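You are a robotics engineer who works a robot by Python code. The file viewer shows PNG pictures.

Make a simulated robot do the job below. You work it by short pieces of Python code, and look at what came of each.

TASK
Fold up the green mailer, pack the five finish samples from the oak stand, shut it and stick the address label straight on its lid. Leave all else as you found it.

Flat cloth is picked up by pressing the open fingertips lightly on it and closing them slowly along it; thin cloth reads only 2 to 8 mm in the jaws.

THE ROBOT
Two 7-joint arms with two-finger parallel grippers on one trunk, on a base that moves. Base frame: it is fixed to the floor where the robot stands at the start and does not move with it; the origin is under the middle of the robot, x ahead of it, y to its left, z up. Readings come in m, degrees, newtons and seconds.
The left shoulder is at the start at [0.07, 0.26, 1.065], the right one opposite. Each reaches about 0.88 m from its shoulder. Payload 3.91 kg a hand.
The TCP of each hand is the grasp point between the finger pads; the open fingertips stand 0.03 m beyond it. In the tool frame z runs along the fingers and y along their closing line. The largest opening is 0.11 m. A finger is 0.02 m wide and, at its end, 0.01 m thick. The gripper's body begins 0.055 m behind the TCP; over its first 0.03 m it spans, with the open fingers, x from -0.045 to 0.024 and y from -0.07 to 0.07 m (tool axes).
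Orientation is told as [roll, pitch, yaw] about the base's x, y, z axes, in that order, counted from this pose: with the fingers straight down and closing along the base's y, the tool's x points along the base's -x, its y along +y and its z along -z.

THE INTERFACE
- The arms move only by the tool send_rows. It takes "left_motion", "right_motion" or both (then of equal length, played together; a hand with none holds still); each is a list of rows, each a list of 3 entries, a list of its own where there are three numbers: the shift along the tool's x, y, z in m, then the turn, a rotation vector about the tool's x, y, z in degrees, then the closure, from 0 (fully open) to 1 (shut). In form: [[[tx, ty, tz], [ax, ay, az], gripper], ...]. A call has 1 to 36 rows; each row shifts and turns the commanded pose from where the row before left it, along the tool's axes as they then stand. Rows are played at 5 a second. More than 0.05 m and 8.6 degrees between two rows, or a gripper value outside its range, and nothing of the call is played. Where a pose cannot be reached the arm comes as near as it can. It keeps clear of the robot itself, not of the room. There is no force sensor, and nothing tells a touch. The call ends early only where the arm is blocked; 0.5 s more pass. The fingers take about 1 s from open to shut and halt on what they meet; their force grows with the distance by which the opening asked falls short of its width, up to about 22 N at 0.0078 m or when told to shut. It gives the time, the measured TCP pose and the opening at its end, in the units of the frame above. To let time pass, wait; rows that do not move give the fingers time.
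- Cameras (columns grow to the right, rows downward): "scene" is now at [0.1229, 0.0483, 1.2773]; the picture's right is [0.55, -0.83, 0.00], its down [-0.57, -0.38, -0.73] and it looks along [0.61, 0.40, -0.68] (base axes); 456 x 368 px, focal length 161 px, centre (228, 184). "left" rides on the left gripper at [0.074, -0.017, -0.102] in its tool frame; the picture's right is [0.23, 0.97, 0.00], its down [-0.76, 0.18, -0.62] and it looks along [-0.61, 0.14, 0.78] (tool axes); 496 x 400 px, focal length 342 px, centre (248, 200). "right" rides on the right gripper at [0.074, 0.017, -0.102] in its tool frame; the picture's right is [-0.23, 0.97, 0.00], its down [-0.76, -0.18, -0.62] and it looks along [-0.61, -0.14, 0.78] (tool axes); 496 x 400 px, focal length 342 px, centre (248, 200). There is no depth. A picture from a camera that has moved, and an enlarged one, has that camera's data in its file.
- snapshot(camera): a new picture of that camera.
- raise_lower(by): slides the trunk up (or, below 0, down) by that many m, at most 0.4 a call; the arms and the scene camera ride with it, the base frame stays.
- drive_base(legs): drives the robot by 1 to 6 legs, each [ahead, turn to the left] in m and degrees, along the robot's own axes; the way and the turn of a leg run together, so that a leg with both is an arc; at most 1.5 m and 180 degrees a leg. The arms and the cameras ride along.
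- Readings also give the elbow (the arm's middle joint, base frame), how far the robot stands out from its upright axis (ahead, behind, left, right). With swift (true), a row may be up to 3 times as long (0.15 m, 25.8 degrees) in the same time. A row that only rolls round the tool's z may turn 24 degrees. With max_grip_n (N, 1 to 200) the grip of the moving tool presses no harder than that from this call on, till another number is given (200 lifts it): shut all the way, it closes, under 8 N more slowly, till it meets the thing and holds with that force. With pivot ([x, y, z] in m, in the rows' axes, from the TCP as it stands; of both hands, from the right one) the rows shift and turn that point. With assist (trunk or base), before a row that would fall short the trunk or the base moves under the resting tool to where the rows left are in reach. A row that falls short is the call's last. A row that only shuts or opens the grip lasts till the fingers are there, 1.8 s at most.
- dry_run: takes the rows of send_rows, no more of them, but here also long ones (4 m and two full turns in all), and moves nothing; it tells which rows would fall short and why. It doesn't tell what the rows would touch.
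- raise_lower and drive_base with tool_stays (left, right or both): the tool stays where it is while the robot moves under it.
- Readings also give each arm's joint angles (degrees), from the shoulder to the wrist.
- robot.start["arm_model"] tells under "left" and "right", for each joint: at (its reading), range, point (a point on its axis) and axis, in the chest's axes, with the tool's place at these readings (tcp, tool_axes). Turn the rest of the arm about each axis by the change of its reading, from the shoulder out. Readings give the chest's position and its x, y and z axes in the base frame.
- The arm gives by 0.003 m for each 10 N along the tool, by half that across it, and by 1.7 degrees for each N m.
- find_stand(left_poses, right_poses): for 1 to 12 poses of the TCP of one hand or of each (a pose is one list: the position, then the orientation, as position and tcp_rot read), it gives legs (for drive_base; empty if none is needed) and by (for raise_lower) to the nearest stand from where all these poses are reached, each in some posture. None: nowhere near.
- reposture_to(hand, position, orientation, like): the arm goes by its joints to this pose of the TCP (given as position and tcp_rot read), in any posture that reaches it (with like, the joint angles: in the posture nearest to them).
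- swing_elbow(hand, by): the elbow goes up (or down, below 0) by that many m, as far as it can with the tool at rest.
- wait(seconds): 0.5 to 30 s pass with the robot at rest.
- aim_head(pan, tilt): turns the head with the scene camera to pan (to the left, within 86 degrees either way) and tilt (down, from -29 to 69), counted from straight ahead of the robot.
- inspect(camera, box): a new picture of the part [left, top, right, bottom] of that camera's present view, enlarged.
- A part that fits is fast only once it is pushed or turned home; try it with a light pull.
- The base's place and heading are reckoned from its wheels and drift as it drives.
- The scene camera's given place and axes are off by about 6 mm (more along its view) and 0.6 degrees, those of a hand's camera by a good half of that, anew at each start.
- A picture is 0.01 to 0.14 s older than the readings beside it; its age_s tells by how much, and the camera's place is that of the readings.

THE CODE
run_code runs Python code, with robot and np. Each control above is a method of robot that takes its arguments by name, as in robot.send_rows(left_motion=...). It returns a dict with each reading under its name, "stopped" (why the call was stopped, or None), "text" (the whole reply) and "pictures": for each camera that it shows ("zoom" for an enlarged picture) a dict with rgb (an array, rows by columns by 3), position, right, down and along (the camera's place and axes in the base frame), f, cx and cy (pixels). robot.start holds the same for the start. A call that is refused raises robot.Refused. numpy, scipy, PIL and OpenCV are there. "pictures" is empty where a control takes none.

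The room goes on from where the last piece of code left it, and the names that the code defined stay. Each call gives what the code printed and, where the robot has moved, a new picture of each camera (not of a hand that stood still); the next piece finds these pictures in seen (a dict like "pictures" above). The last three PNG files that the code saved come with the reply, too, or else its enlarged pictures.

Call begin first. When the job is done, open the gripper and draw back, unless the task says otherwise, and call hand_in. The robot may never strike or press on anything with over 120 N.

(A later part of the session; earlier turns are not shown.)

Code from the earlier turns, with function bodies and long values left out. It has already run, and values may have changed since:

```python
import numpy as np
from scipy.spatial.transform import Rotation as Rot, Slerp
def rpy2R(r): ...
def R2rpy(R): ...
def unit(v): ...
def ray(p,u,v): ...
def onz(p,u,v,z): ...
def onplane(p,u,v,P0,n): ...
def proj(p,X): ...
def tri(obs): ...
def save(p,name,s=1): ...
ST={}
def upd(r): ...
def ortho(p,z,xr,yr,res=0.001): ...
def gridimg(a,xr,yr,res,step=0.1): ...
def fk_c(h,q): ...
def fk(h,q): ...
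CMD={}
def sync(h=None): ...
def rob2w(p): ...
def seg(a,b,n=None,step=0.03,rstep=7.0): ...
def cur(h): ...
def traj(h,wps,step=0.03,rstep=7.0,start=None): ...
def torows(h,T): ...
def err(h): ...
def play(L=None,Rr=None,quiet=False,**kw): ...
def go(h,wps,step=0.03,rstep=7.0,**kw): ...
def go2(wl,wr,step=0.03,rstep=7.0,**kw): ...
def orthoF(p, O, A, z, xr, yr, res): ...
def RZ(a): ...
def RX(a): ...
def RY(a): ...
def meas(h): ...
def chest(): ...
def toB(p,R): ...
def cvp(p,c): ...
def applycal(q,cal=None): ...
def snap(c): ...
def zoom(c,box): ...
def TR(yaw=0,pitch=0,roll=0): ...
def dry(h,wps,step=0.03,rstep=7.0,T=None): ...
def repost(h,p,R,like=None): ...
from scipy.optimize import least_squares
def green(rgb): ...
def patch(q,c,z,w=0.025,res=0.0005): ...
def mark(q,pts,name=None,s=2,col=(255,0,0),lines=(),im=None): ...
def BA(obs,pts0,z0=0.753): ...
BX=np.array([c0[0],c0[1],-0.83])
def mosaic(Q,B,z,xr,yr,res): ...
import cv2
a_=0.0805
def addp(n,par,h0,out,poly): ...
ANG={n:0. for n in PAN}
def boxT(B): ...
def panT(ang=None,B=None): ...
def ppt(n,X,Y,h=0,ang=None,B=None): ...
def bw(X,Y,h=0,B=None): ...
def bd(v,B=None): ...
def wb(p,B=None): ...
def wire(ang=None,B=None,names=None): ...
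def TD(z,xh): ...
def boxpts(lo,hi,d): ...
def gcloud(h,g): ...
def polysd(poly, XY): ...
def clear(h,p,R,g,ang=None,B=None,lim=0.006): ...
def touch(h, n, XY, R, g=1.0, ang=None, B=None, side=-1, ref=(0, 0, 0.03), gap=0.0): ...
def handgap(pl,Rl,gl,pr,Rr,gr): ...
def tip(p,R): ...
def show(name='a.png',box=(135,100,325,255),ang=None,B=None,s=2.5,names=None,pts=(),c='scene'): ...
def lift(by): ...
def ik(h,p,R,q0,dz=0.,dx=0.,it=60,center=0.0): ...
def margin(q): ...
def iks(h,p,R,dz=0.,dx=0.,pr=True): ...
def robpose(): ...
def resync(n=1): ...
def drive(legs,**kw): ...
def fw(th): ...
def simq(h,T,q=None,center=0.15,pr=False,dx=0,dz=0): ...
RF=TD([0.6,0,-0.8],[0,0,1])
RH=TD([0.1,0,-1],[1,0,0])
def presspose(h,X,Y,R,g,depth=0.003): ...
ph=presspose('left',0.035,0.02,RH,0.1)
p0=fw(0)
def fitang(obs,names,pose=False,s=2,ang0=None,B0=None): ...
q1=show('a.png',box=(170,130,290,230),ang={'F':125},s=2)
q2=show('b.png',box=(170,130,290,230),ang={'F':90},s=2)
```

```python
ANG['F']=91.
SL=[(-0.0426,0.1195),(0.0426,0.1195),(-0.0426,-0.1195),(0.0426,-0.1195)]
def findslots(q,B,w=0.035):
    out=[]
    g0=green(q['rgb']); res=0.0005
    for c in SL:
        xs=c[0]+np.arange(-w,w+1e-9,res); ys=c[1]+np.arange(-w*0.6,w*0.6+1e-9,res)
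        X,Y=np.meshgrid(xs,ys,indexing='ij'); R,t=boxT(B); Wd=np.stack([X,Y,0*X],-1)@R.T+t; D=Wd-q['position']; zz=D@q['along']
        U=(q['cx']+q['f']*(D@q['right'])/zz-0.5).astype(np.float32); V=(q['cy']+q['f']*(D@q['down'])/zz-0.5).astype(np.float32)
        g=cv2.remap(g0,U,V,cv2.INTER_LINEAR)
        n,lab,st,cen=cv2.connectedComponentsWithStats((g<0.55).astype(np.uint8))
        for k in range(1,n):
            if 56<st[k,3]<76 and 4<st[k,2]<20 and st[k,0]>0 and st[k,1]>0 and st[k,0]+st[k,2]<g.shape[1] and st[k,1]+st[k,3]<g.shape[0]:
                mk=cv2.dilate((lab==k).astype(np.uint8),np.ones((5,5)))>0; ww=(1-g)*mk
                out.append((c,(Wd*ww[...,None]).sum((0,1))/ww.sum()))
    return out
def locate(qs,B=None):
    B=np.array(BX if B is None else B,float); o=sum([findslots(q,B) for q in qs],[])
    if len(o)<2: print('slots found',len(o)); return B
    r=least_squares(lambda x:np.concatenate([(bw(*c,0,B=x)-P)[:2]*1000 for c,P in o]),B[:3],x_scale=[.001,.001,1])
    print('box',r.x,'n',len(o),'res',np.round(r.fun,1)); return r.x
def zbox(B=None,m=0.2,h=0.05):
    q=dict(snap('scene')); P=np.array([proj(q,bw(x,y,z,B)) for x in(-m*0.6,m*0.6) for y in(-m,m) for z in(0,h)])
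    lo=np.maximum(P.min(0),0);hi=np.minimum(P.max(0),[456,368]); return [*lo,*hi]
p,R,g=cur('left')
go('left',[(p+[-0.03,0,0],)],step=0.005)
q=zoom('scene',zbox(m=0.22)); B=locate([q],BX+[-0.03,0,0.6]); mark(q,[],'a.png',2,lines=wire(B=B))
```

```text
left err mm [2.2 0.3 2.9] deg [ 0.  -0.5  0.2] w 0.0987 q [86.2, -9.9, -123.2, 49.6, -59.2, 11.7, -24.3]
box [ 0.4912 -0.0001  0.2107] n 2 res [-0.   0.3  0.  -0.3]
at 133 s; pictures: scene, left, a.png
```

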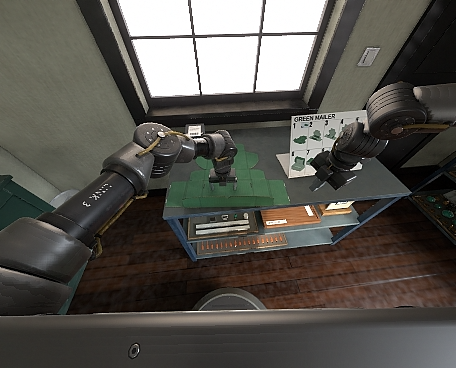

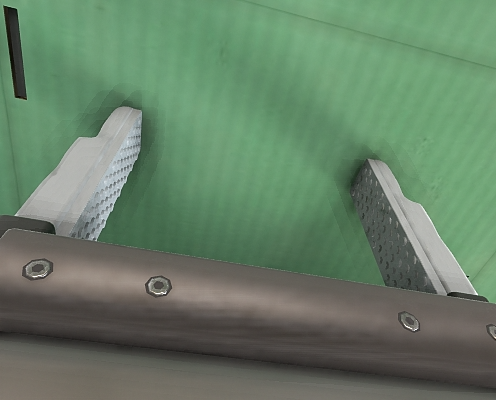

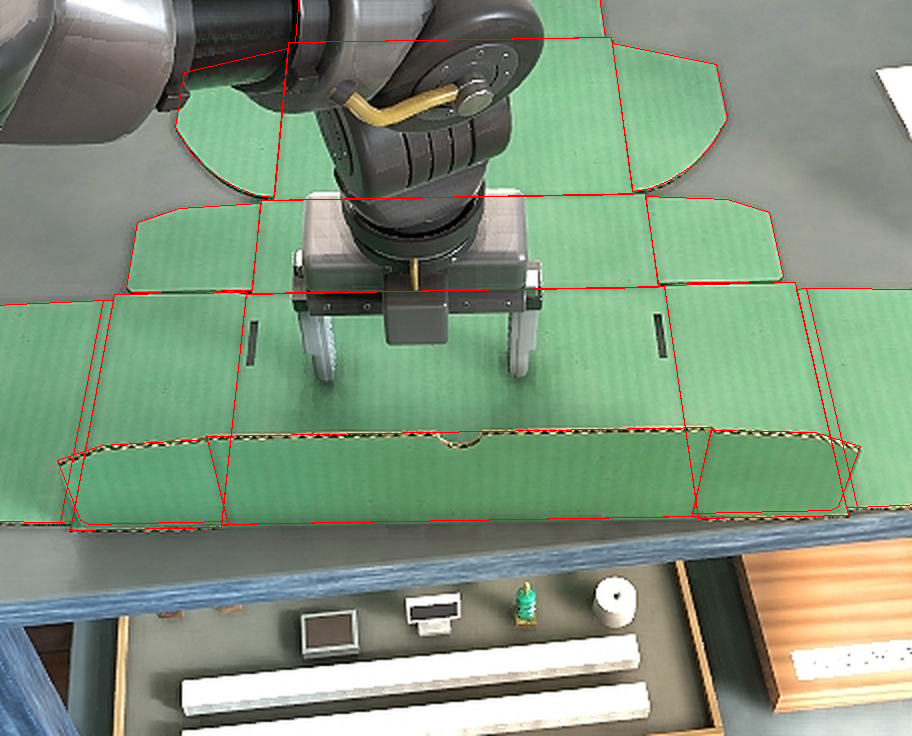

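```python
BX=B.copy()
p,R,g=cur('left')
go('left',[(p+[0,0,0.12],),([0.38,0.36,1.0],TD([0,-0.1,-1],[0.7,1,0]),1.0)])
drive([[0.13,0]])
upd(robot.aim_head(pan=8,tilt=56))
q=zoom('scene',zbox(m=0.3)); BX=locate([q]); mark(q,[],'a.png',2,lines=wire())
Bt=np.array([0.48,0.135,35.])
def backR(th,B):
    n_in=bd([-np.sin(np.radians(th)),0,np.cos(np.radians(th))],B)
    rad=bd([np.cos(np.radians(th)),0,np.sin(np.radians(th))],B)
    k=min(1,th/90)
    z=unit(-bd([0,1,0],B)+n_in*(-0.15+0.40*k)-rad*0.35*k)
    return TD(z,n_in)
def backw(th,B=None,X=0.195,lid=0):
    B=BX if B is None else B; R=backR(th,B)
    return touch('left','lid',(X,0.104),R,1.0,{'B':th,'lid':lid},B),R
for th in range(0,141,20):
    p,R=backw(th,Bt); print(th,p,R[:,2],clear('left',p,R,1.,{'B':th},Bt)); iks('left',p,R)
```

```text
left err mm [-0.7  0.3  0.8] deg [ 0.1  0.3 -0.2] w 0.0 q [116.8, 50.7, -117.0, 108.9, -74.5, 17.2, 21.4]
robot (array([ 0.0222, -0.0001,  0.    ]), np.float64(1.4210854715202004e-14)) None
box [0.4901 0.0001 0.5648] n 2 res [-0.   0.3  0.  -0.3]
0 [0.5631 0.3563 0.7523] [ 0.5672 -0.8101 -0.1483] {'eBL': (-1.5, 'body'), 'lid': (-0.0, 'f+'), 'wL': (-1.5, 'f+'), 'table': (-41.6, 'bulge')}
   [  40.   52.  -95.   65.   34.   43. -109.] m 50 elbow [0.25 0.54 1.  ]
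   [ 21.  30.   9.  45. -81.  18. 169.] m 3 elbow [0.23 0.46 0.9 ]
20 [0.562  0.3558 0.7912] [ 0.5283 -0.845  -0.0836] {'eBL': (-0.6, 'body'), 'lid': (0.0, 'f-'), 'wL': (-1.5, 'f-'), 'table': (-15.0, 'bulge')}
   [  44.   55. -100.   68.   41.   45. -124.] m 43 elbow [0.25 0.55 1.02]
   [ 20.  35.  -0.  56. -74.  30. 160.] m 10 elbow [0.22 0.48 0.91]
40 [0.5505 0.3475 0.8281] [ 0.4557 -0.8867 -0.0777] {'eBL': (0.4, 'body'), 'lid': (0.0, 'f+'), 'wL': (0.1, 'f-')}
   [  53.   58. -111.   75.   43.   44. -142.] m 30 elbow [0.26 0.57 1.05]
   [ 18.  41.  -6.  68. -69.  35. 151.] m 15 elbow [0.21 0.51 0.93]
60 [0.5298 0.3323 0.8586] [ 0.3824 -0.9135 -0.1391] {'eBL': (5.6, 'body'), 'lid': (0.0, 'f-'), 'wL': (-0.3, 'body')}
   [ 15.  46. -10.  81. -63.  34. 144.] m 21 elbow [0.19 0.53 0.95]
   [  67.   62. -124.   86.   38.   41. -165.] m 7 elbow [0.27 0.58 1.1 ]
80 [0.5015 0.3113 0.8794] [ 0.3406 -0.9054 -0.2536] {'lid': (-0.0, 'f+'), 'wL': (1.2, 'f+')}
   [ 11.  51. -10.  96. -57.  27. 137.] m 27 elbow [0.16 0.55 0.96]
   [ 25.  66. -48. 100. -23.  34. 150.] m 22 elbow [0.18 0.6  1.05]
100 [0.4674 0.2868 0.8864] [ 0.3874 -0.8502 -0.3565] {'lid': (0.0, 'f-'), 'wL': (1.3, 'f+')}
   [  4.  57. -13. 113. -45.  16. 129.] m 31 elbow [0.13 0.58 0.99]
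   [ 19.  70. -45. 114. -21.  18. 135.] m 30 elbow [0.16 0.61 1.06]
   [ 45.  75. -80. 114.  -6.  19. 139.] m 30 elbow [0.18 0.62 1.11]
120 [0.4325 0.2623 0.8776] [ 0.4957 -0.7744 -0.3933] {'lid': (-0.0, 'f+'), 'wL': (1.3, 'f+')}
   [ -8.  53.  -5. 124. -43.   1. 111.] m 20 elbow [0.09 0.56 0.96]
   [ -2.  65. -23. 125. -24.   2. 113.] m 19 elbow [0.11 0.6  1.02]
   [ 21.  74. -60. 125.  -5.   2. 115.] m 19 elbow [0.15 0.62 1.08]
   [ 42.  76. -86. 125.   3.   2. 116.] m 19 elbow [0.17 0.62 1.11]
140 [0.4021 0.2411 0.8547] [ 0.6077 -0.6959 -0.3826] {'lid': (-0.0, 'f+'), 'wL': (1.3, 'f+')}
   [-18.  47.  -5. 130. -33. -10.  84.] m 14 elbow [0.03 0.54 0.94]
   [ 29.  73. -86. 130.  17. -10.  86.] m 14 elbow [0.16 0.61 1.07]
   [ 14.  71. -65. 130.   9. -10.  86.] m 14 elbow [0.13 0.61 1.05]
   [ -9.  63. -31. 130.  -8. -10.  85.] m 14 elbow [0.08 0.59 1.01]
at 140 s; pictures: scene, right, left, a.png
```

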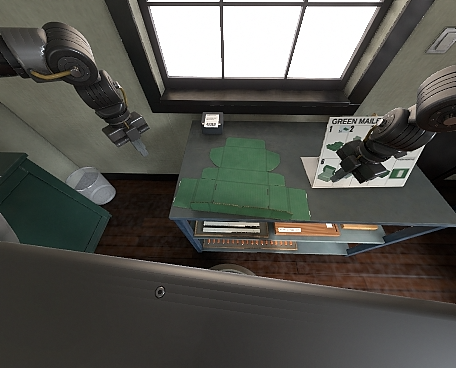

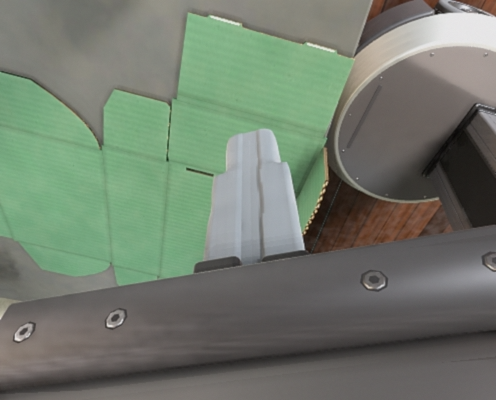

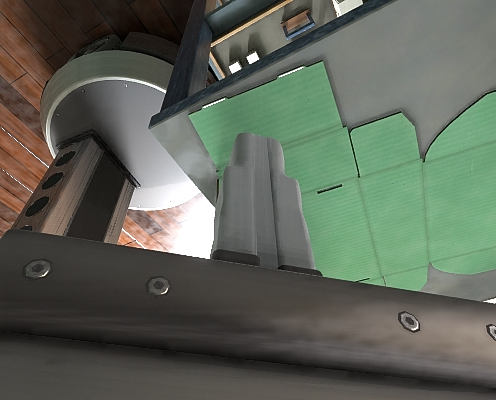

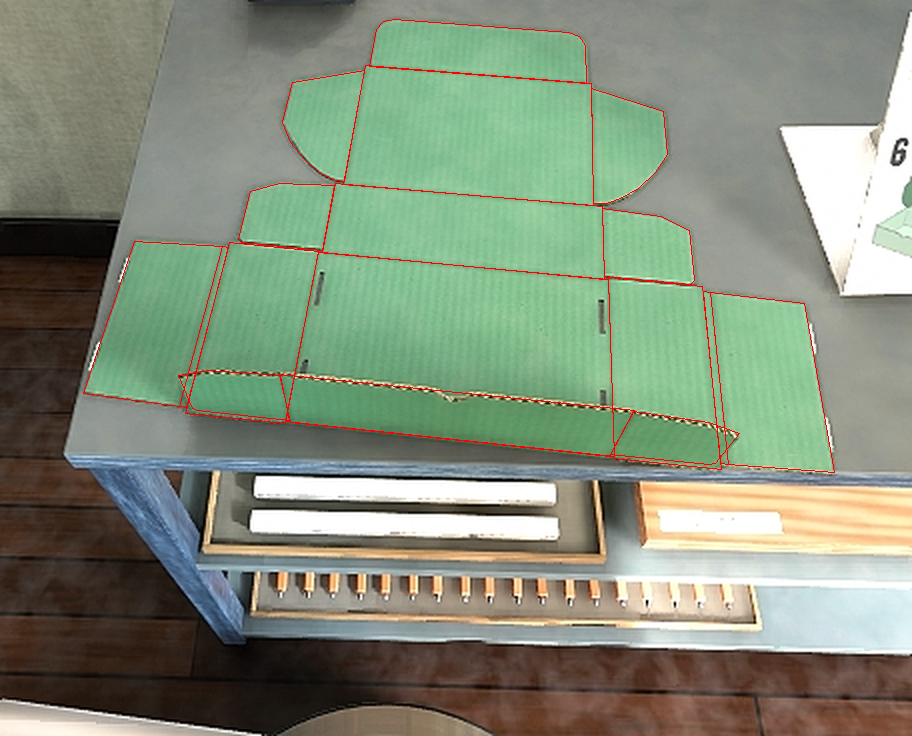

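```python
def G(w): return 1-w/0.11
def pinchF(B,Y=0.,z=0.03,h='right',lean=0.):
    R=RZ(B[2])@TD([0,0,-1],[0,-1 if h=='right' else 1,0])
    return tip(bw(-a_+0.0005,Y,z,B),R),R
p,R=pinchF(BX,-0.02)
path=[pinchF(BX+(Bt-BX)*k,-0.02) for k in np.linspace(0,1,15)]
dry('right',[(p+[0,0,0.09],R),(p,R)]+path)
go('right',[(p+[0,0,0.09],R,G(0.03))])
go('right',[(p,R)],step=0.015)
show('a.png',box=None,c='right',s=2)
```

```text
right dry: every row is in reach
right err mm [ 3.2 -1.8 -1. ] deg [-0.1  0.1  0.3] w 0.0301 q [104.5, -0.2, -113.1, 115.4, -63.2, 3.9, 112.7]
right err mm [ 2.8 -0.4 -1.1] deg [-0.1  0.1  0.4] w 0.0301 q [94.3, -2.5, -120.3, 108.9, -59.8, -5.1, 108.0]
at 144 s; pictures: scene, right, a.png
```

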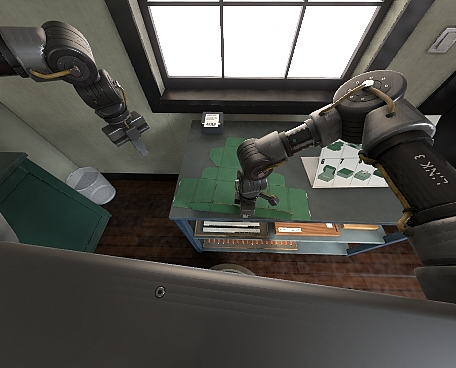

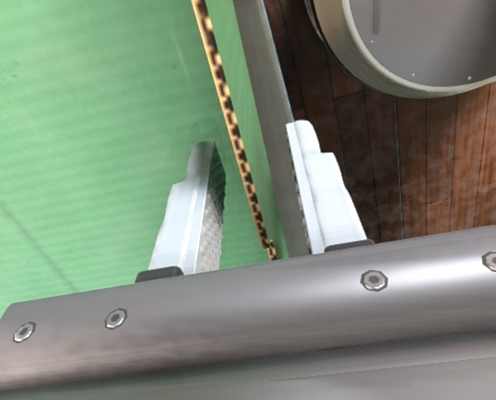

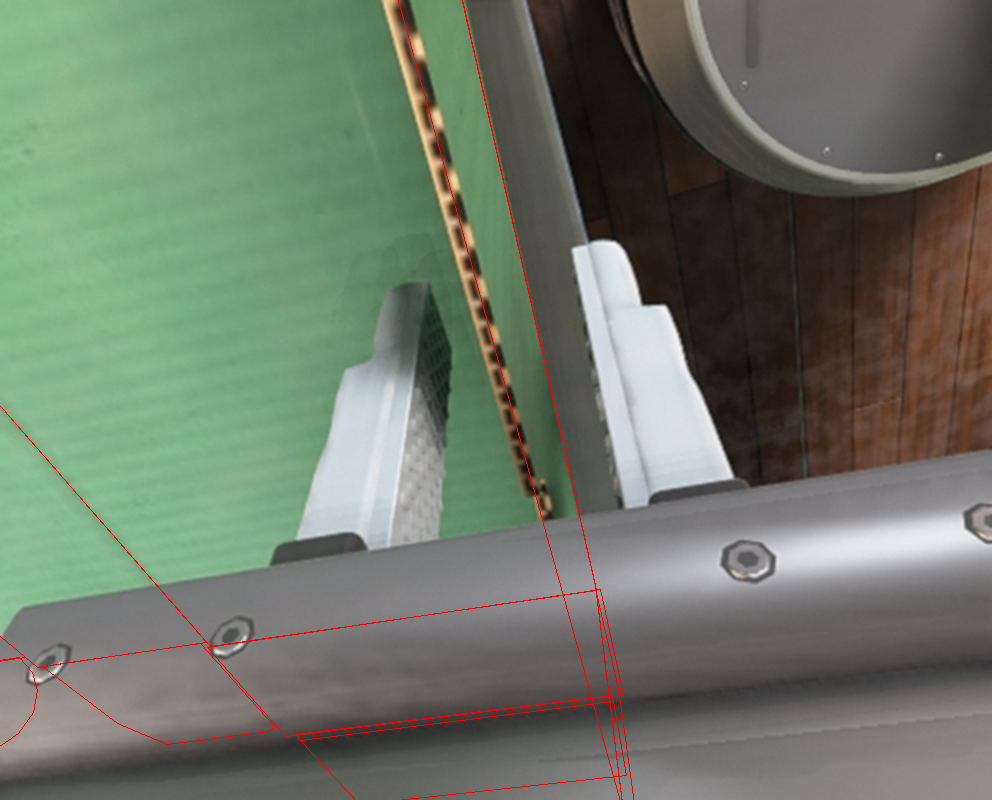

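```python
def trim(h,k=0.7):
    p,R=meas(h); p2,_,_=fk(h,ST[h+'_joint angles']); e=(p+p2)/2-CMD[h][0]
    w=Rot.from_matrix(R@CMD[h][1].T).as_rotvec()
    CMD[h]=(CMD[h][0]+k*e,Rot.from_rotvec(k*w).as_matrix()@CMD[h][1]); return np.round(e*1000,1)
print(trim('right',0.9))
go('right',[(p,R),(p,R,1.0)])
Bm=BX+[-0.012,0,0]
path=[pinchF(Bm+(Bt-Bm)*k,-0.02) for k in np.linspace(0,1,20)]
go('right',[(pp+[0,0,0.002],RR) for pp,RR in path])
go('right',[(path[-1][0],)])
q=zoom('scene',zbox(Bt,m=0.33)); B=locate([q],Bt); mark(q,[],'a.png',2,lines=wire(B=B))
```

```text
[ 2.8 -0.6 -1.5]
right err mm [-0.4  0.1 -0.1] deg [-0.2  0.3 -0.1] w 0.0028 q [94.4, -2.5, -120.0, 109.5, -60.0, -5.3, 109.0]
right err mm [ 0.3 -0.3  1.3] deg [ 0.2  0.  -0.4] w 0.0028 q [93.6, -15.1, -118.9, 92.1, -59.8, 2.3, 72.6]
right err mm [-0.1  0.2 -0.3] deg [ 0.2 -0.1 -0.4] w 0.0028 q [93.4, -15.3, -119.1, 91.9, -59.7, 2.1, 72.5]
slots found 1
at 150 s; pictures: scene, right, a.png
```

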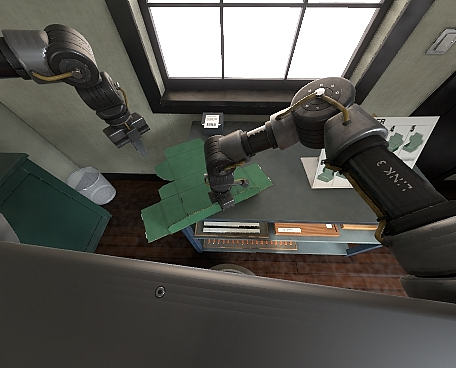

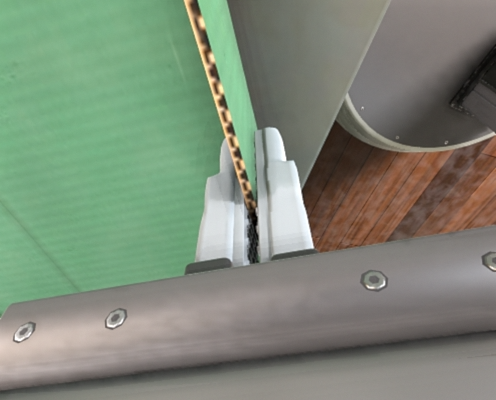

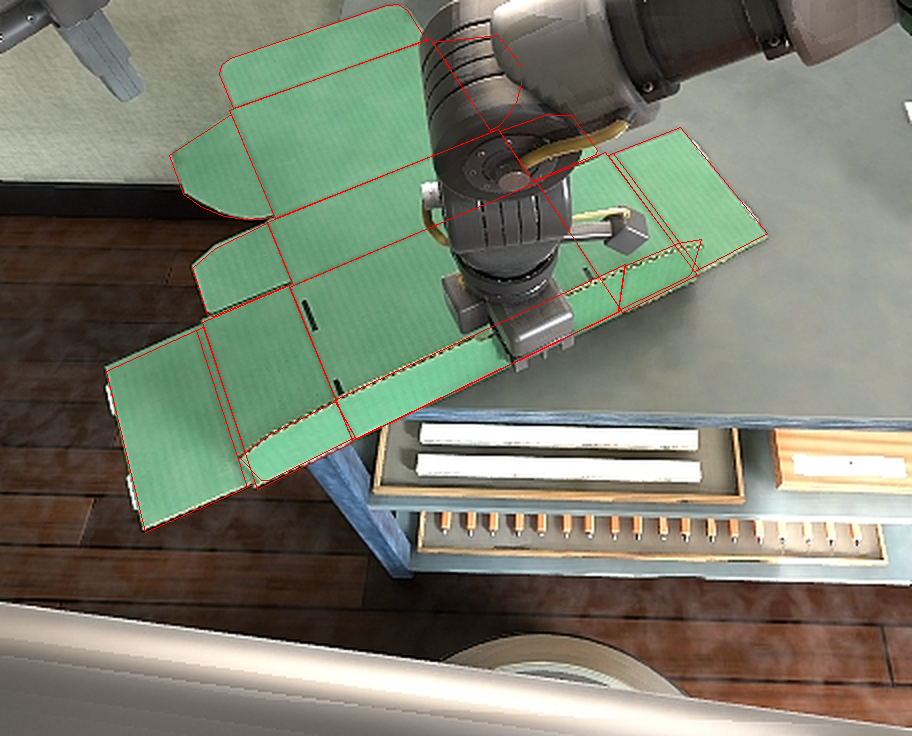

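```python
BX=Bt.copy()
p,R,g=cur('right')
go('right',[(p,R,G(0.03)),(p+[0,0,0.075],)],quiet=True)
RHr=RZ(BX[2])@TD([0,0,-1],[0,-1,0])
ph=presspose('right',0.0,0.02,RHr,G(0.08),0.0)
go('right',[(ph+[0,0,0.10],RHr,G(0.08)),(ph+[0,0,0.02],)]); print(trim('right'))
q=zoom('scene',zbox(m=0.33)); qr=snap('right'); BX=locate([q,qr])
ph=presspose('right',0.0,0.02,RHr,G(0.08),0.004)
go('right',[(ph,None,None,4)])
def backR(th,B):
    n_in=bd([-np.sin(np.radians(th)),0,np.cos(np.radians(th))],B)
    k=min(1,th/90)
    z=unit(-bd([0,1,0],B)+n_in*0.15*k+np.array([0,0,-1])*(0.03+0.2*k))
    return TD(z,[0,0,1])
def backw(th,B=None,X=0.195,lid=0):
    B=BX if B is None else B; R=backR(th,B)
    return touch('left','lid',(X,0.106),R,1.0,{'B':th,'lid':lid},B),R
for th in range(0,141,20):
    p,R=backw(th); print(th,p,clear('left',p,R,1.,{'B':th}),handgap(p,R,1.,*cur('right')))
p0,R=backw(0)
W=[(p0+bd([0,0.12,0.12]),R,1.0),(p0+bd([0,0.11,-0.012]),),(p0+bd([0,0,-0.012]),)]+[backw(th) for th in range(0,141,10)]
print(simq('left',traj('left',W)));dry('left',W)
mark(q,[],'a.png',2,lines=wire())
```

```text
STOPPED None ['right hand out of reach, approached as far as the arm can: row 6 (row 6: joint 2, 5 at its end (1 is at the shoulder); short by 0.009 m and 0.0 degrees)']
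right err [-0.0002 -0.0039  0.0062] [ 0.3352 -0.1328 -0.6005]
right err mm [0. 0. 0.] deg [0. 0. 0.] w 0.0799 q [77.0, -23.6, -95.1, 56.1, -83.1, -10.0, 45.1]
[-0.3  1.2  0.5]
box [ 0.479   0.1352 34.3408] n 2 res [-0.2  0.2  0.2 -0.2]
STOPPED None ['right hand out of reach, approached as far as the arm can: row 2 (row 2: joint 2, 5 at its end (1 is at the shoulder); short by 0.008 m and 0.0 degrees)']
right err [ 0.0005 -0.0038  0.0244] [-0.   0.   0.2]
right err mm [0. 0. 0.] deg [0. 0. 0.] w 0.0799 q [75.3, -23.4, -93.6, 55.1, -83.6, -12.4, 43.8]
0 [0.5633 0.3574 0.7502] {'eBL': (-0.5, 'body'), 'lid': (-0.0, 'f+'), 'wL': (-1.5, 'f+'), 'table': (-58.9, 'wrist')} (161, 'f+', 'f-')
20 [0.562  0.3565 0.7877] {'eBL': (-1.3, 'body'), 'lid': (0.0, 'f+'), 'wL': (-1.5, 'f+'), 'table': (-19.0, 'wrist')} (155, 'f+', 'f-')
40 [0.5507 0.3487 0.8245] {'eBL': (1.4, 'body'), 'lid': (0.0, 'f+'), 'wL': (-1.5, 'f+')} (129, 'f+', 'body')
60 [0.5292 0.3338 0.8559] {'lid': (-0.0, 'f+'), 'wL': (-1.5, 'f+')} (100, 'f+', 'body')
80 [0.4995 0.313  0.8769] {'lid': (-0.0, 'f+'), 'wL': (-1.4, 'f+')} (75, 'f+', 'body')
100 [0.4668 0.29   0.8833] {'lid': (0.0, 'f+'), 'wL': (0.8, 'f+')} (57, 'f+', 'bulge')
120 [0.4358 0.2685 0.8761] {'lid': (0.0, 'f+'), 'wL': (0.5, 'body')} (44, 'f+', 'bulge')
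140 [0.4075 0.2489 0.8558] {'lid': (-0.0, 'f+'), 'wL': (1.3, 'f+')} (48, 'f-', 'bulge')
(12, np.float64(0.0), array([  51.,   73., -106.,  122.,   15.,    8., -132.]))
left dry: every row is in reach
at 154 s; pictures: scene, right, a.png
```

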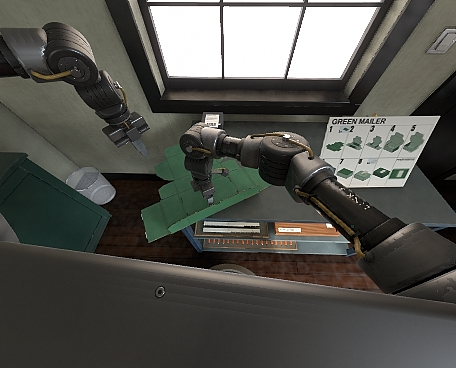

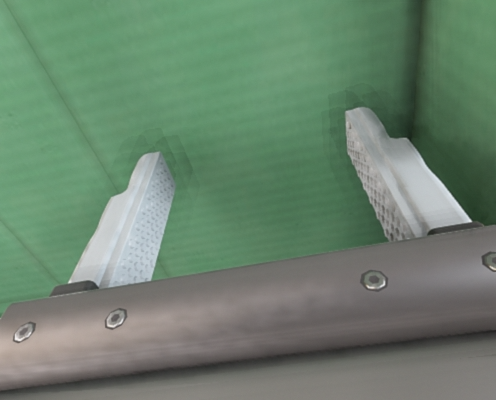

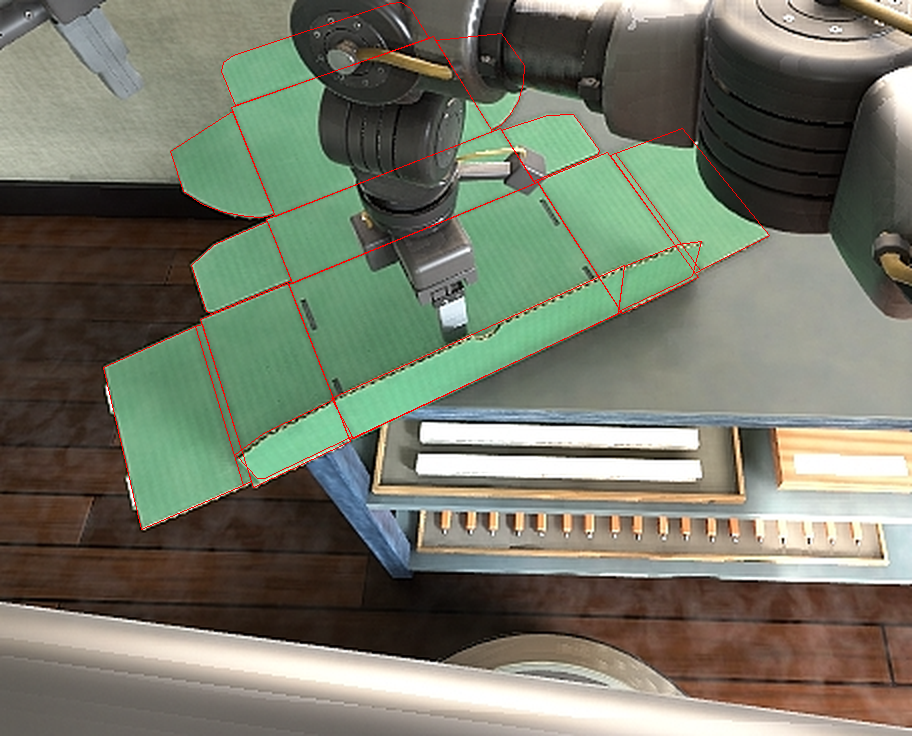

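```python
RHr=RZ(BX[2])@TD([0,0.36,-0.93],[0,-1,0])
ph=presspose('right',0.0,0.02,RHr,G(0.08),0.0)
dry('right',[(ph+[0,0,0.02],RHr),(ph+[0,0,-0.004],)])
go('right',[(ph+[0,0,0.02],RHr)]); print(trim('right'))
go('right',[(ph+[0,0,-0.004],None,None,4)])
go('left',W[:2]); print(trim('left'))
q=show('a.png',box=None,c='left',s=2)
```

```text
right dry: every row is in reach
right err mm [0.9 1.1 3. ] deg [-0.2  0.2  0.1] w 0.0799 q [76.5, -11.7, -95.2, 64.2, -68.3, 5.3, 40.9]
[0.1 1.7 2.2]
right err mm [-0.7 -1.1  4.3] deg [ 0.1 -0.2 -0.1] w 0.0793 q [74.6, -12.1, -96.8, 61.6, -66.5, 4.9, 38.5]
left err mm [ 1.5  0.1 -2.4] deg [-0.1  0.1 -0.1] w 0.0 q [22.6, 42.9, -70.8, 31.0, 59.4, 74.9, -84.9]
[ 0.9  0.3 -1.7]
at 162 s; pictures: scene, right, left, a.png
```

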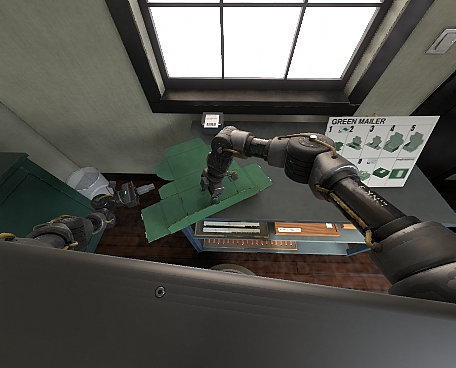

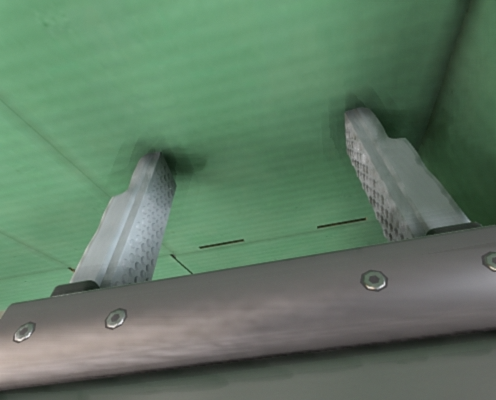

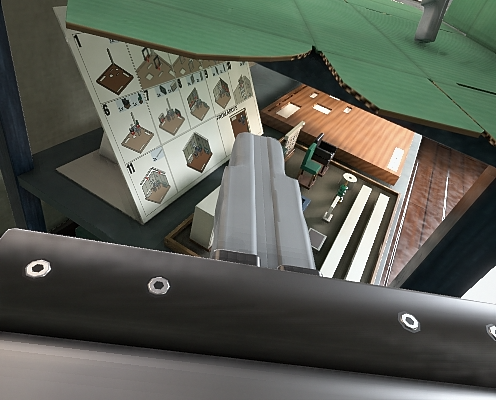

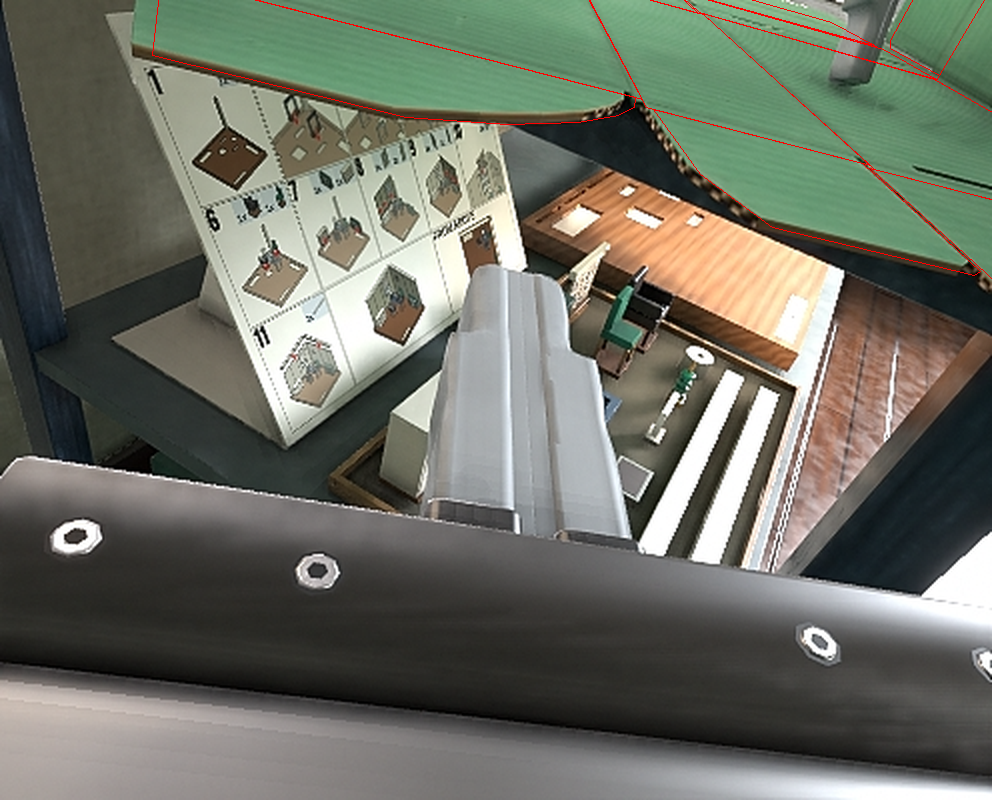

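```python
def Xb(th): return 0.218-0.023*min(1,max(0,(th-25)/35))
p0,R=backw(0,X=Xb(0))
go('left',[(p0+bd([0,0.09,-0.010]),R),(p0+bd([0,0,-0.010]),)],step=0.02)
go('left',[backw(th,X=Xb(th)) for th in range(0,31,3)])
q=show('a.png',box=zbox(m=0.3,h=0.2),ang={'B':30},s=2)
```

```text
left err mm [ 1.7  1.4 -1. ] deg [-0.1  0.1 -0. ] w 0.0 q [33.3, 34.3, -84.7, 25.7, 58.9, 64.4, -83.2]
left err mm [ 0.6  0.9 -2.2] deg [-0.1 -0.2  0.5] w 0.0 q [55.3, 51.0, -125.5, 61.6, 65.3, 35.4, -86.4]
at 167 s; pictures: scene, left, a.png
```

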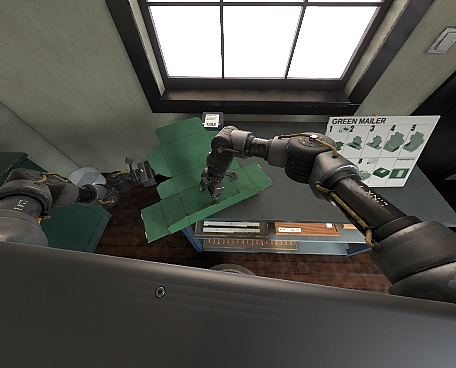

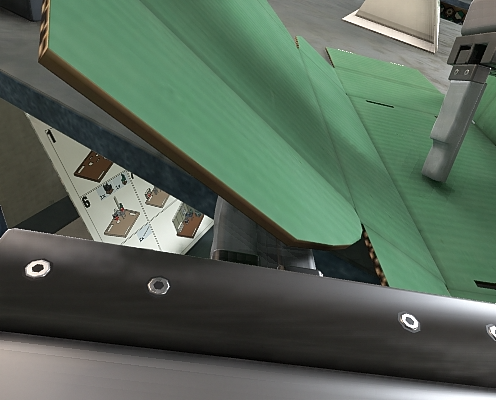

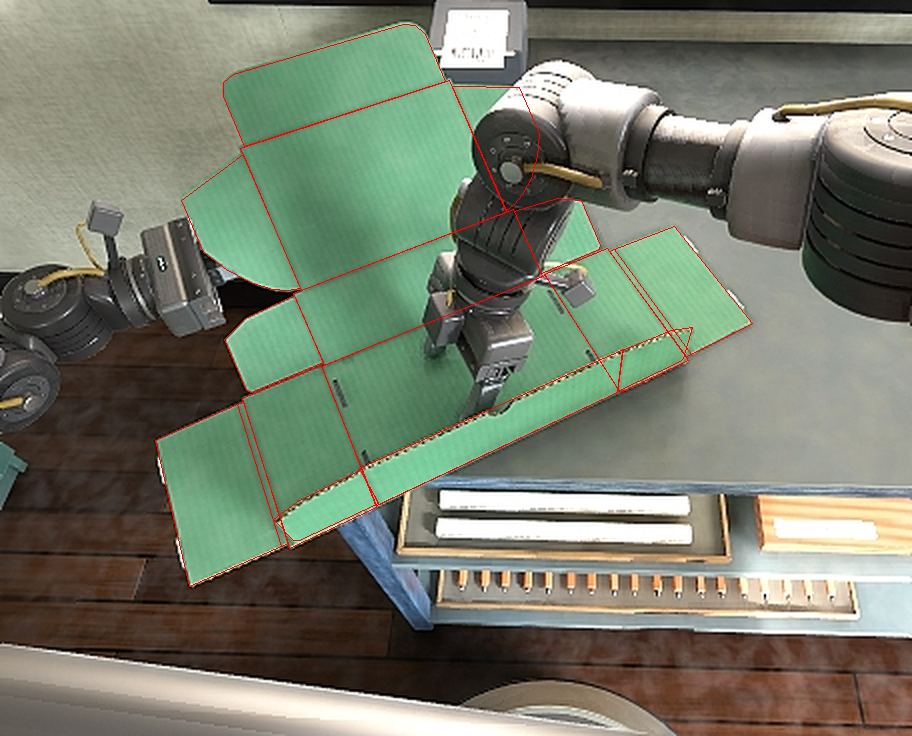

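```python
go('left',[backw(th,X=Xb(th)) for th in range(33,79,3)])
q1=show('a.png',box=zbox(m=0.3,h=0.3),ang={'B':76,'lid':6},s=2)
go('left',[backw(th,X=Xb(th)) for th in range(75,14,-4)])
q2=show('b.png',box=zbox(m=0.3,h=0.3),ang={'B':30},s=2)
```

```text
left err mm [ 0.9 -1.6 -0.2] deg [-0.1 -0.   0.2] w 0.0 q [68.5, 67.6, -123.1, 99.6, 30.1, 30.6, -114.8]
left err mm [-0.5  0.6  0.4] deg [-0.1  0.   0. ] w 0.0 q [41.5, 48.5, -98.9, 53.6, 51.5, 48.4, -93.3]
at 174 s; pictures: scene, left, a.png, b.png
```

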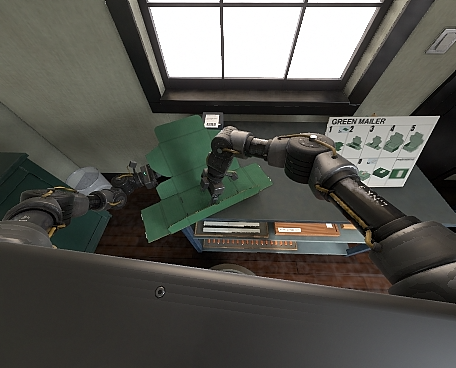

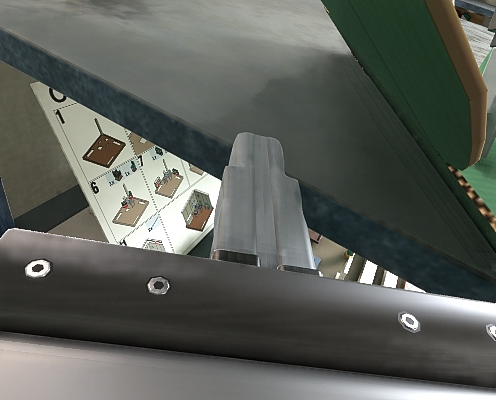

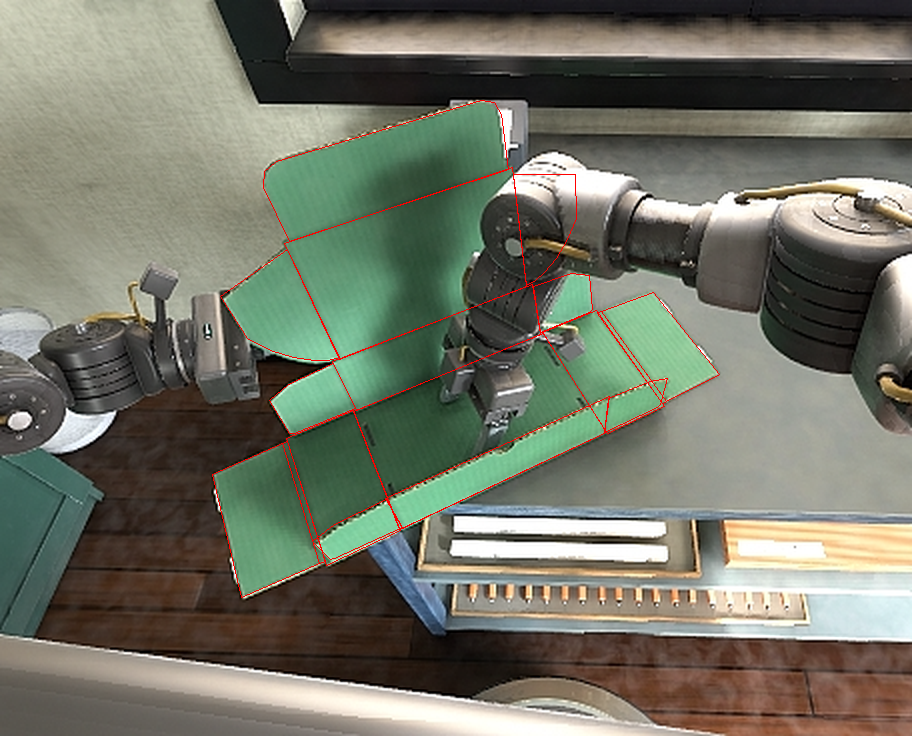

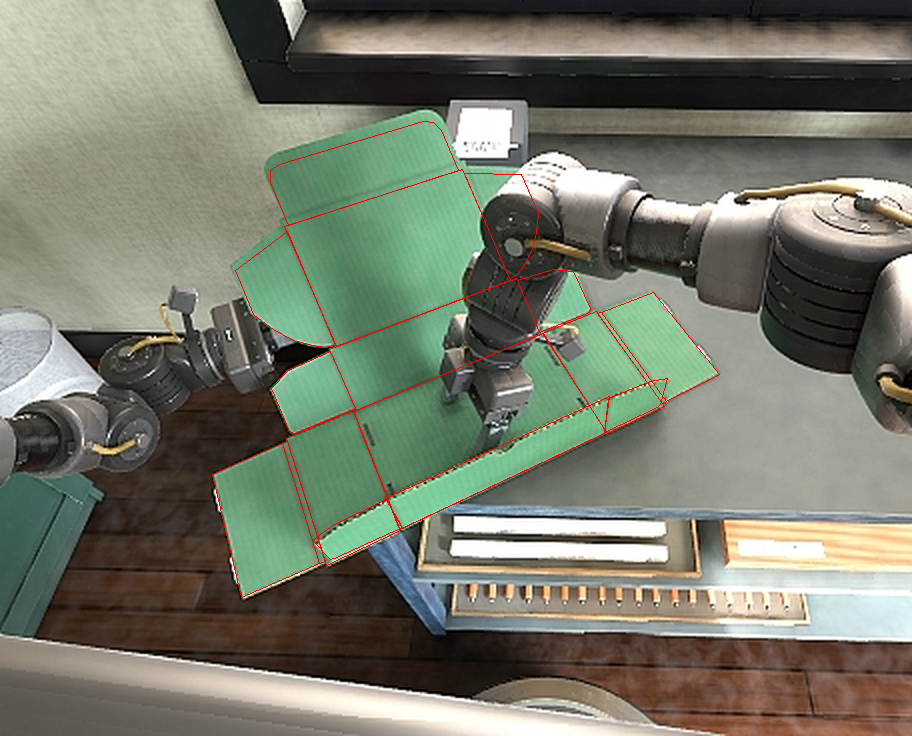

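```python
fitang([(q2,'tuck',(.316,-.1098),(464,158)),(q2,'wL',(.285,.1848),(231,267)),(q2,'tuck',(.39,-.092),(426,110)),(q2,'eBL',(.1415,.1987),(271,393))],['B','lid'],ang0={'B':35})
p,R,g=cur('right')
RHr=RZ(BX[2])@TD([0,0.34,-0.94],[0,-1,0])
ph=touch('right','iR',(0.0,-0.226),RHr,0.0,side=1)
for th in (100,120,140): print(clear('right',ph,RHr,0.0,{'B':th,'lid':8},lim=0.03))
W=[(p+[0,0,0.03],),(ph+[0,0,0.03],RHr,0.0),(ph+[0,0,-0.007],)]
dry('right',W)
go('right',W[:2]); print(trim('right'))
go('right',[(ph+[0,0,0.005],),(ph+[0,0,-0.007],None,None,4)])
def Xb2(th): return float(np.interp(th,[30,60,90,140],[0.235,0.235,0.212,0.178]))
for th in range(30,141,10):
    p,R=backw(th,X=Xb2(th)); print(th,clear('left',p,R,1.,{'B':th}))
dry('left',[backw(th,X=Xb2(th)) for th in range(20,142,5)])
q=zoom('scene',zbox(m=0.33,h=0.2)); BX=locate([q]); mark(q,[],'a.png',2,lines=wire({'B':36,'lid':2}))
```

```text
{'B': 54.8, 'lid': -22.3} [ 0.479   0.1352 34.3408] res [ 0.2  3.6 -2.6 -0.   0.7 -1.1 -2.2 -2. ]
{'eFR': (22.1, 'f+'), 'eBR': (21.1, 'f-'), 'oR': (12.8, 'f+'), 'tR': (8.5, 'f+'), 'iR': (-0.0, 'f+'), 'table': (3.0, 'f+')}
{'eFR': (22.1, 'f+'), 'eBR': (18.7, 'f-'), 'oR': (12.8, 'f+'), 'tR': (8.5, 'f+'), 'iR': (-0.0, 'f+'), 'table': (3.0, 'f+')}
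{'eFR': (22.1, 'f+'), 'eBR': (16.8, 'f-'), 'oR': (12.8, 'f+'), 'tR': (8.5, 'f+'), 'iR': (-0.0, 'f+'), 'table': (3.0, 'f+')}
right dry: every row is in reach
right err mm [-1.   0.   1.6] deg [ 0.2  0.3 -0.4] w 0.1096 q [82.1, 4.7, -101.2, 49.9, -71.4, 21.2, 13.1]
[-1.   0.1  1.8]
right err mm [2.1 0.7 6.1] deg [ 0.1  0.  -0.1] w 0.1095 q [79.2, 1.9, -104.3, 43.0, -68.8, 23.2, 9.8]
30 {'lid': (-0.0, 'f+'), 'wL': (-1.5, 'f+')}
40 {'lid': (0.0, 'f+'), 'wL': (-1.5, 'f+')}
50 {'lid': (-0.0, 'f+'), 'wL': (-1.5, 'f+')}
60 {'lid': (-0.0, 'f+'), 'wL': (-1.5, 'f+')}
70 {'lid': (-0.0, 'f+'), 'wL': (-1.5, 'f+')}
80 {'lid': (-0.0, 'f+'), 'wL': (-1.4, 'f+')}
90 {'lid': (-0.0, 'f+'), 'wL': (-0.2, 'f+')}
100 {'lid': (0.0, 'f+'), 'wL': (0.8, 'f+')}
110 {'lid': (0.0, 'f+'), 'wL': (0.3, 'body')}
120 {'lid': (0.0, 'f+'), 'wL': (0.5, 'body')}
130 {'lid': (-0.0, 'f+'), 'wL': (0.7, 'body')}
140 {'lid': (-0.0, 'f+'), 'wL': (1.3, 'f+')}
left dry: every row is in reach
slots found 1
at 178 s; pictures: scene, right, a.png
```

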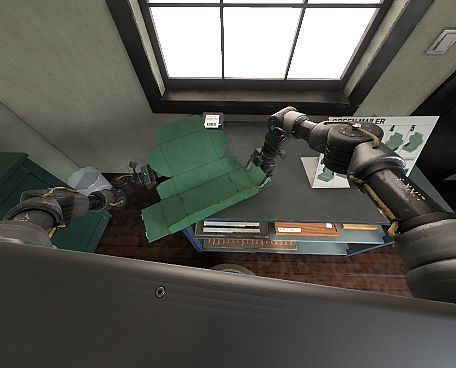

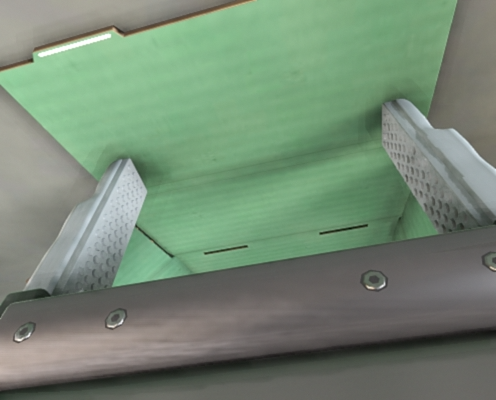

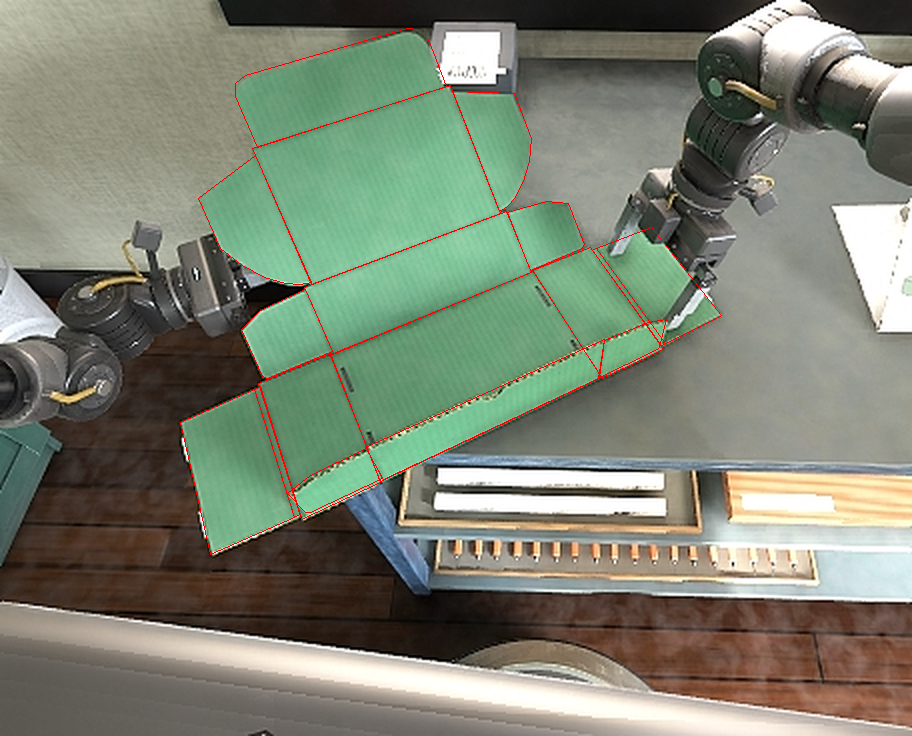

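```python
def Xb2(th): return float(np.interp(th,[20,35,90,140],[0.22,0.25,0.21,0.178]))
go('left',[backw(th,X=Xb2(th)) for th in range(20,106,3)])
q=show('a.png',box=zbox(m=0.33,h=0.3),ang={'B':101,'lid':10},s=2)
```

```text
left err mm [-1.8 -0.3  0.4] deg [ 0.1 -0.1  0.2] w 0.0 q [72.2, 72.7, -122.9, 113.8, 18.4, 21.0, -122.4]
at 184 s; pictures: scene, left, a.png
```

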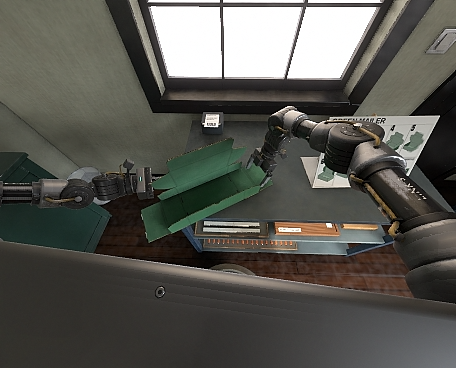

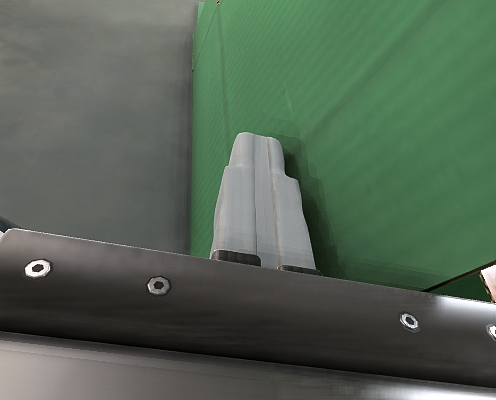

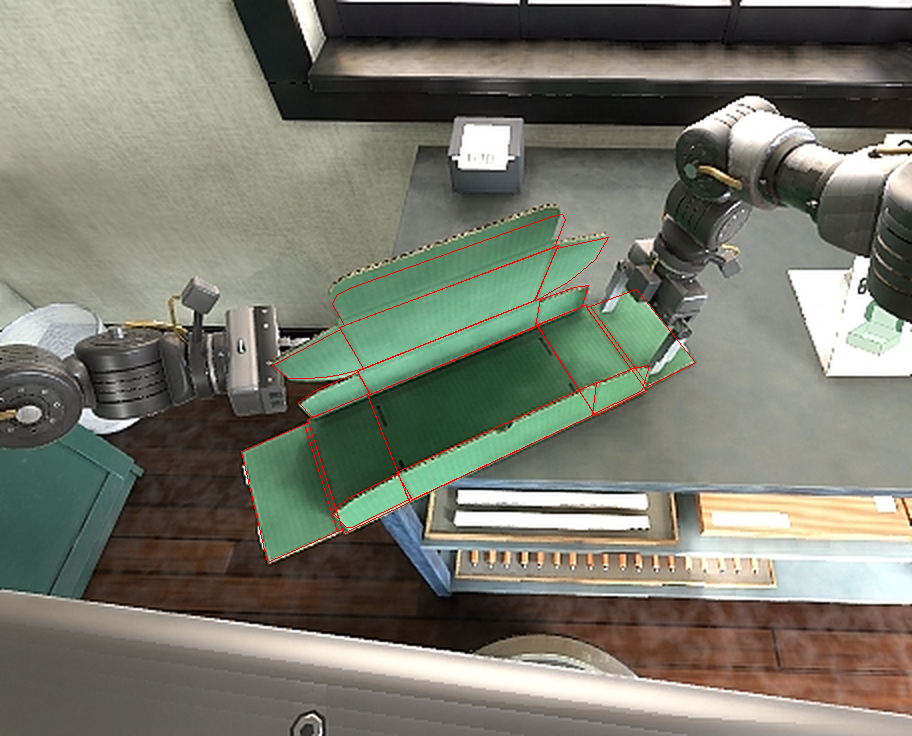

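```python
go('left',[backw(th,X=Xb2(th)) for th in range(106,143,3)])
q1=show('a.png',box=zbox(m=0.33,h=0.3),ang={'B':139,'lid':8},s=2)
go('left',[backw(th,X=Xb2(th)) for th in range(139,72,-4)])
q2=show('b.png',box=zbox(m=0.33,h=0.3),ang={'B':90},s=2)
```

```text
left err mm [ 0.7 -0.1  2.1] deg [-0.7 -0.5  0.2] w 0.0 q [61.4, 70.3, -121.7, 119.1, 22.4, 9.8, -130.4]
left err mm [ 0.3 -1.4 -1.1] deg [ 0.2 -0.1  0.2] w 0.0 q [67.6, 70.0, -115.7, 100.7, 24.0, 31.3, -114.5]
at 192 s; pictures: scene, left, a.png, b.png
```

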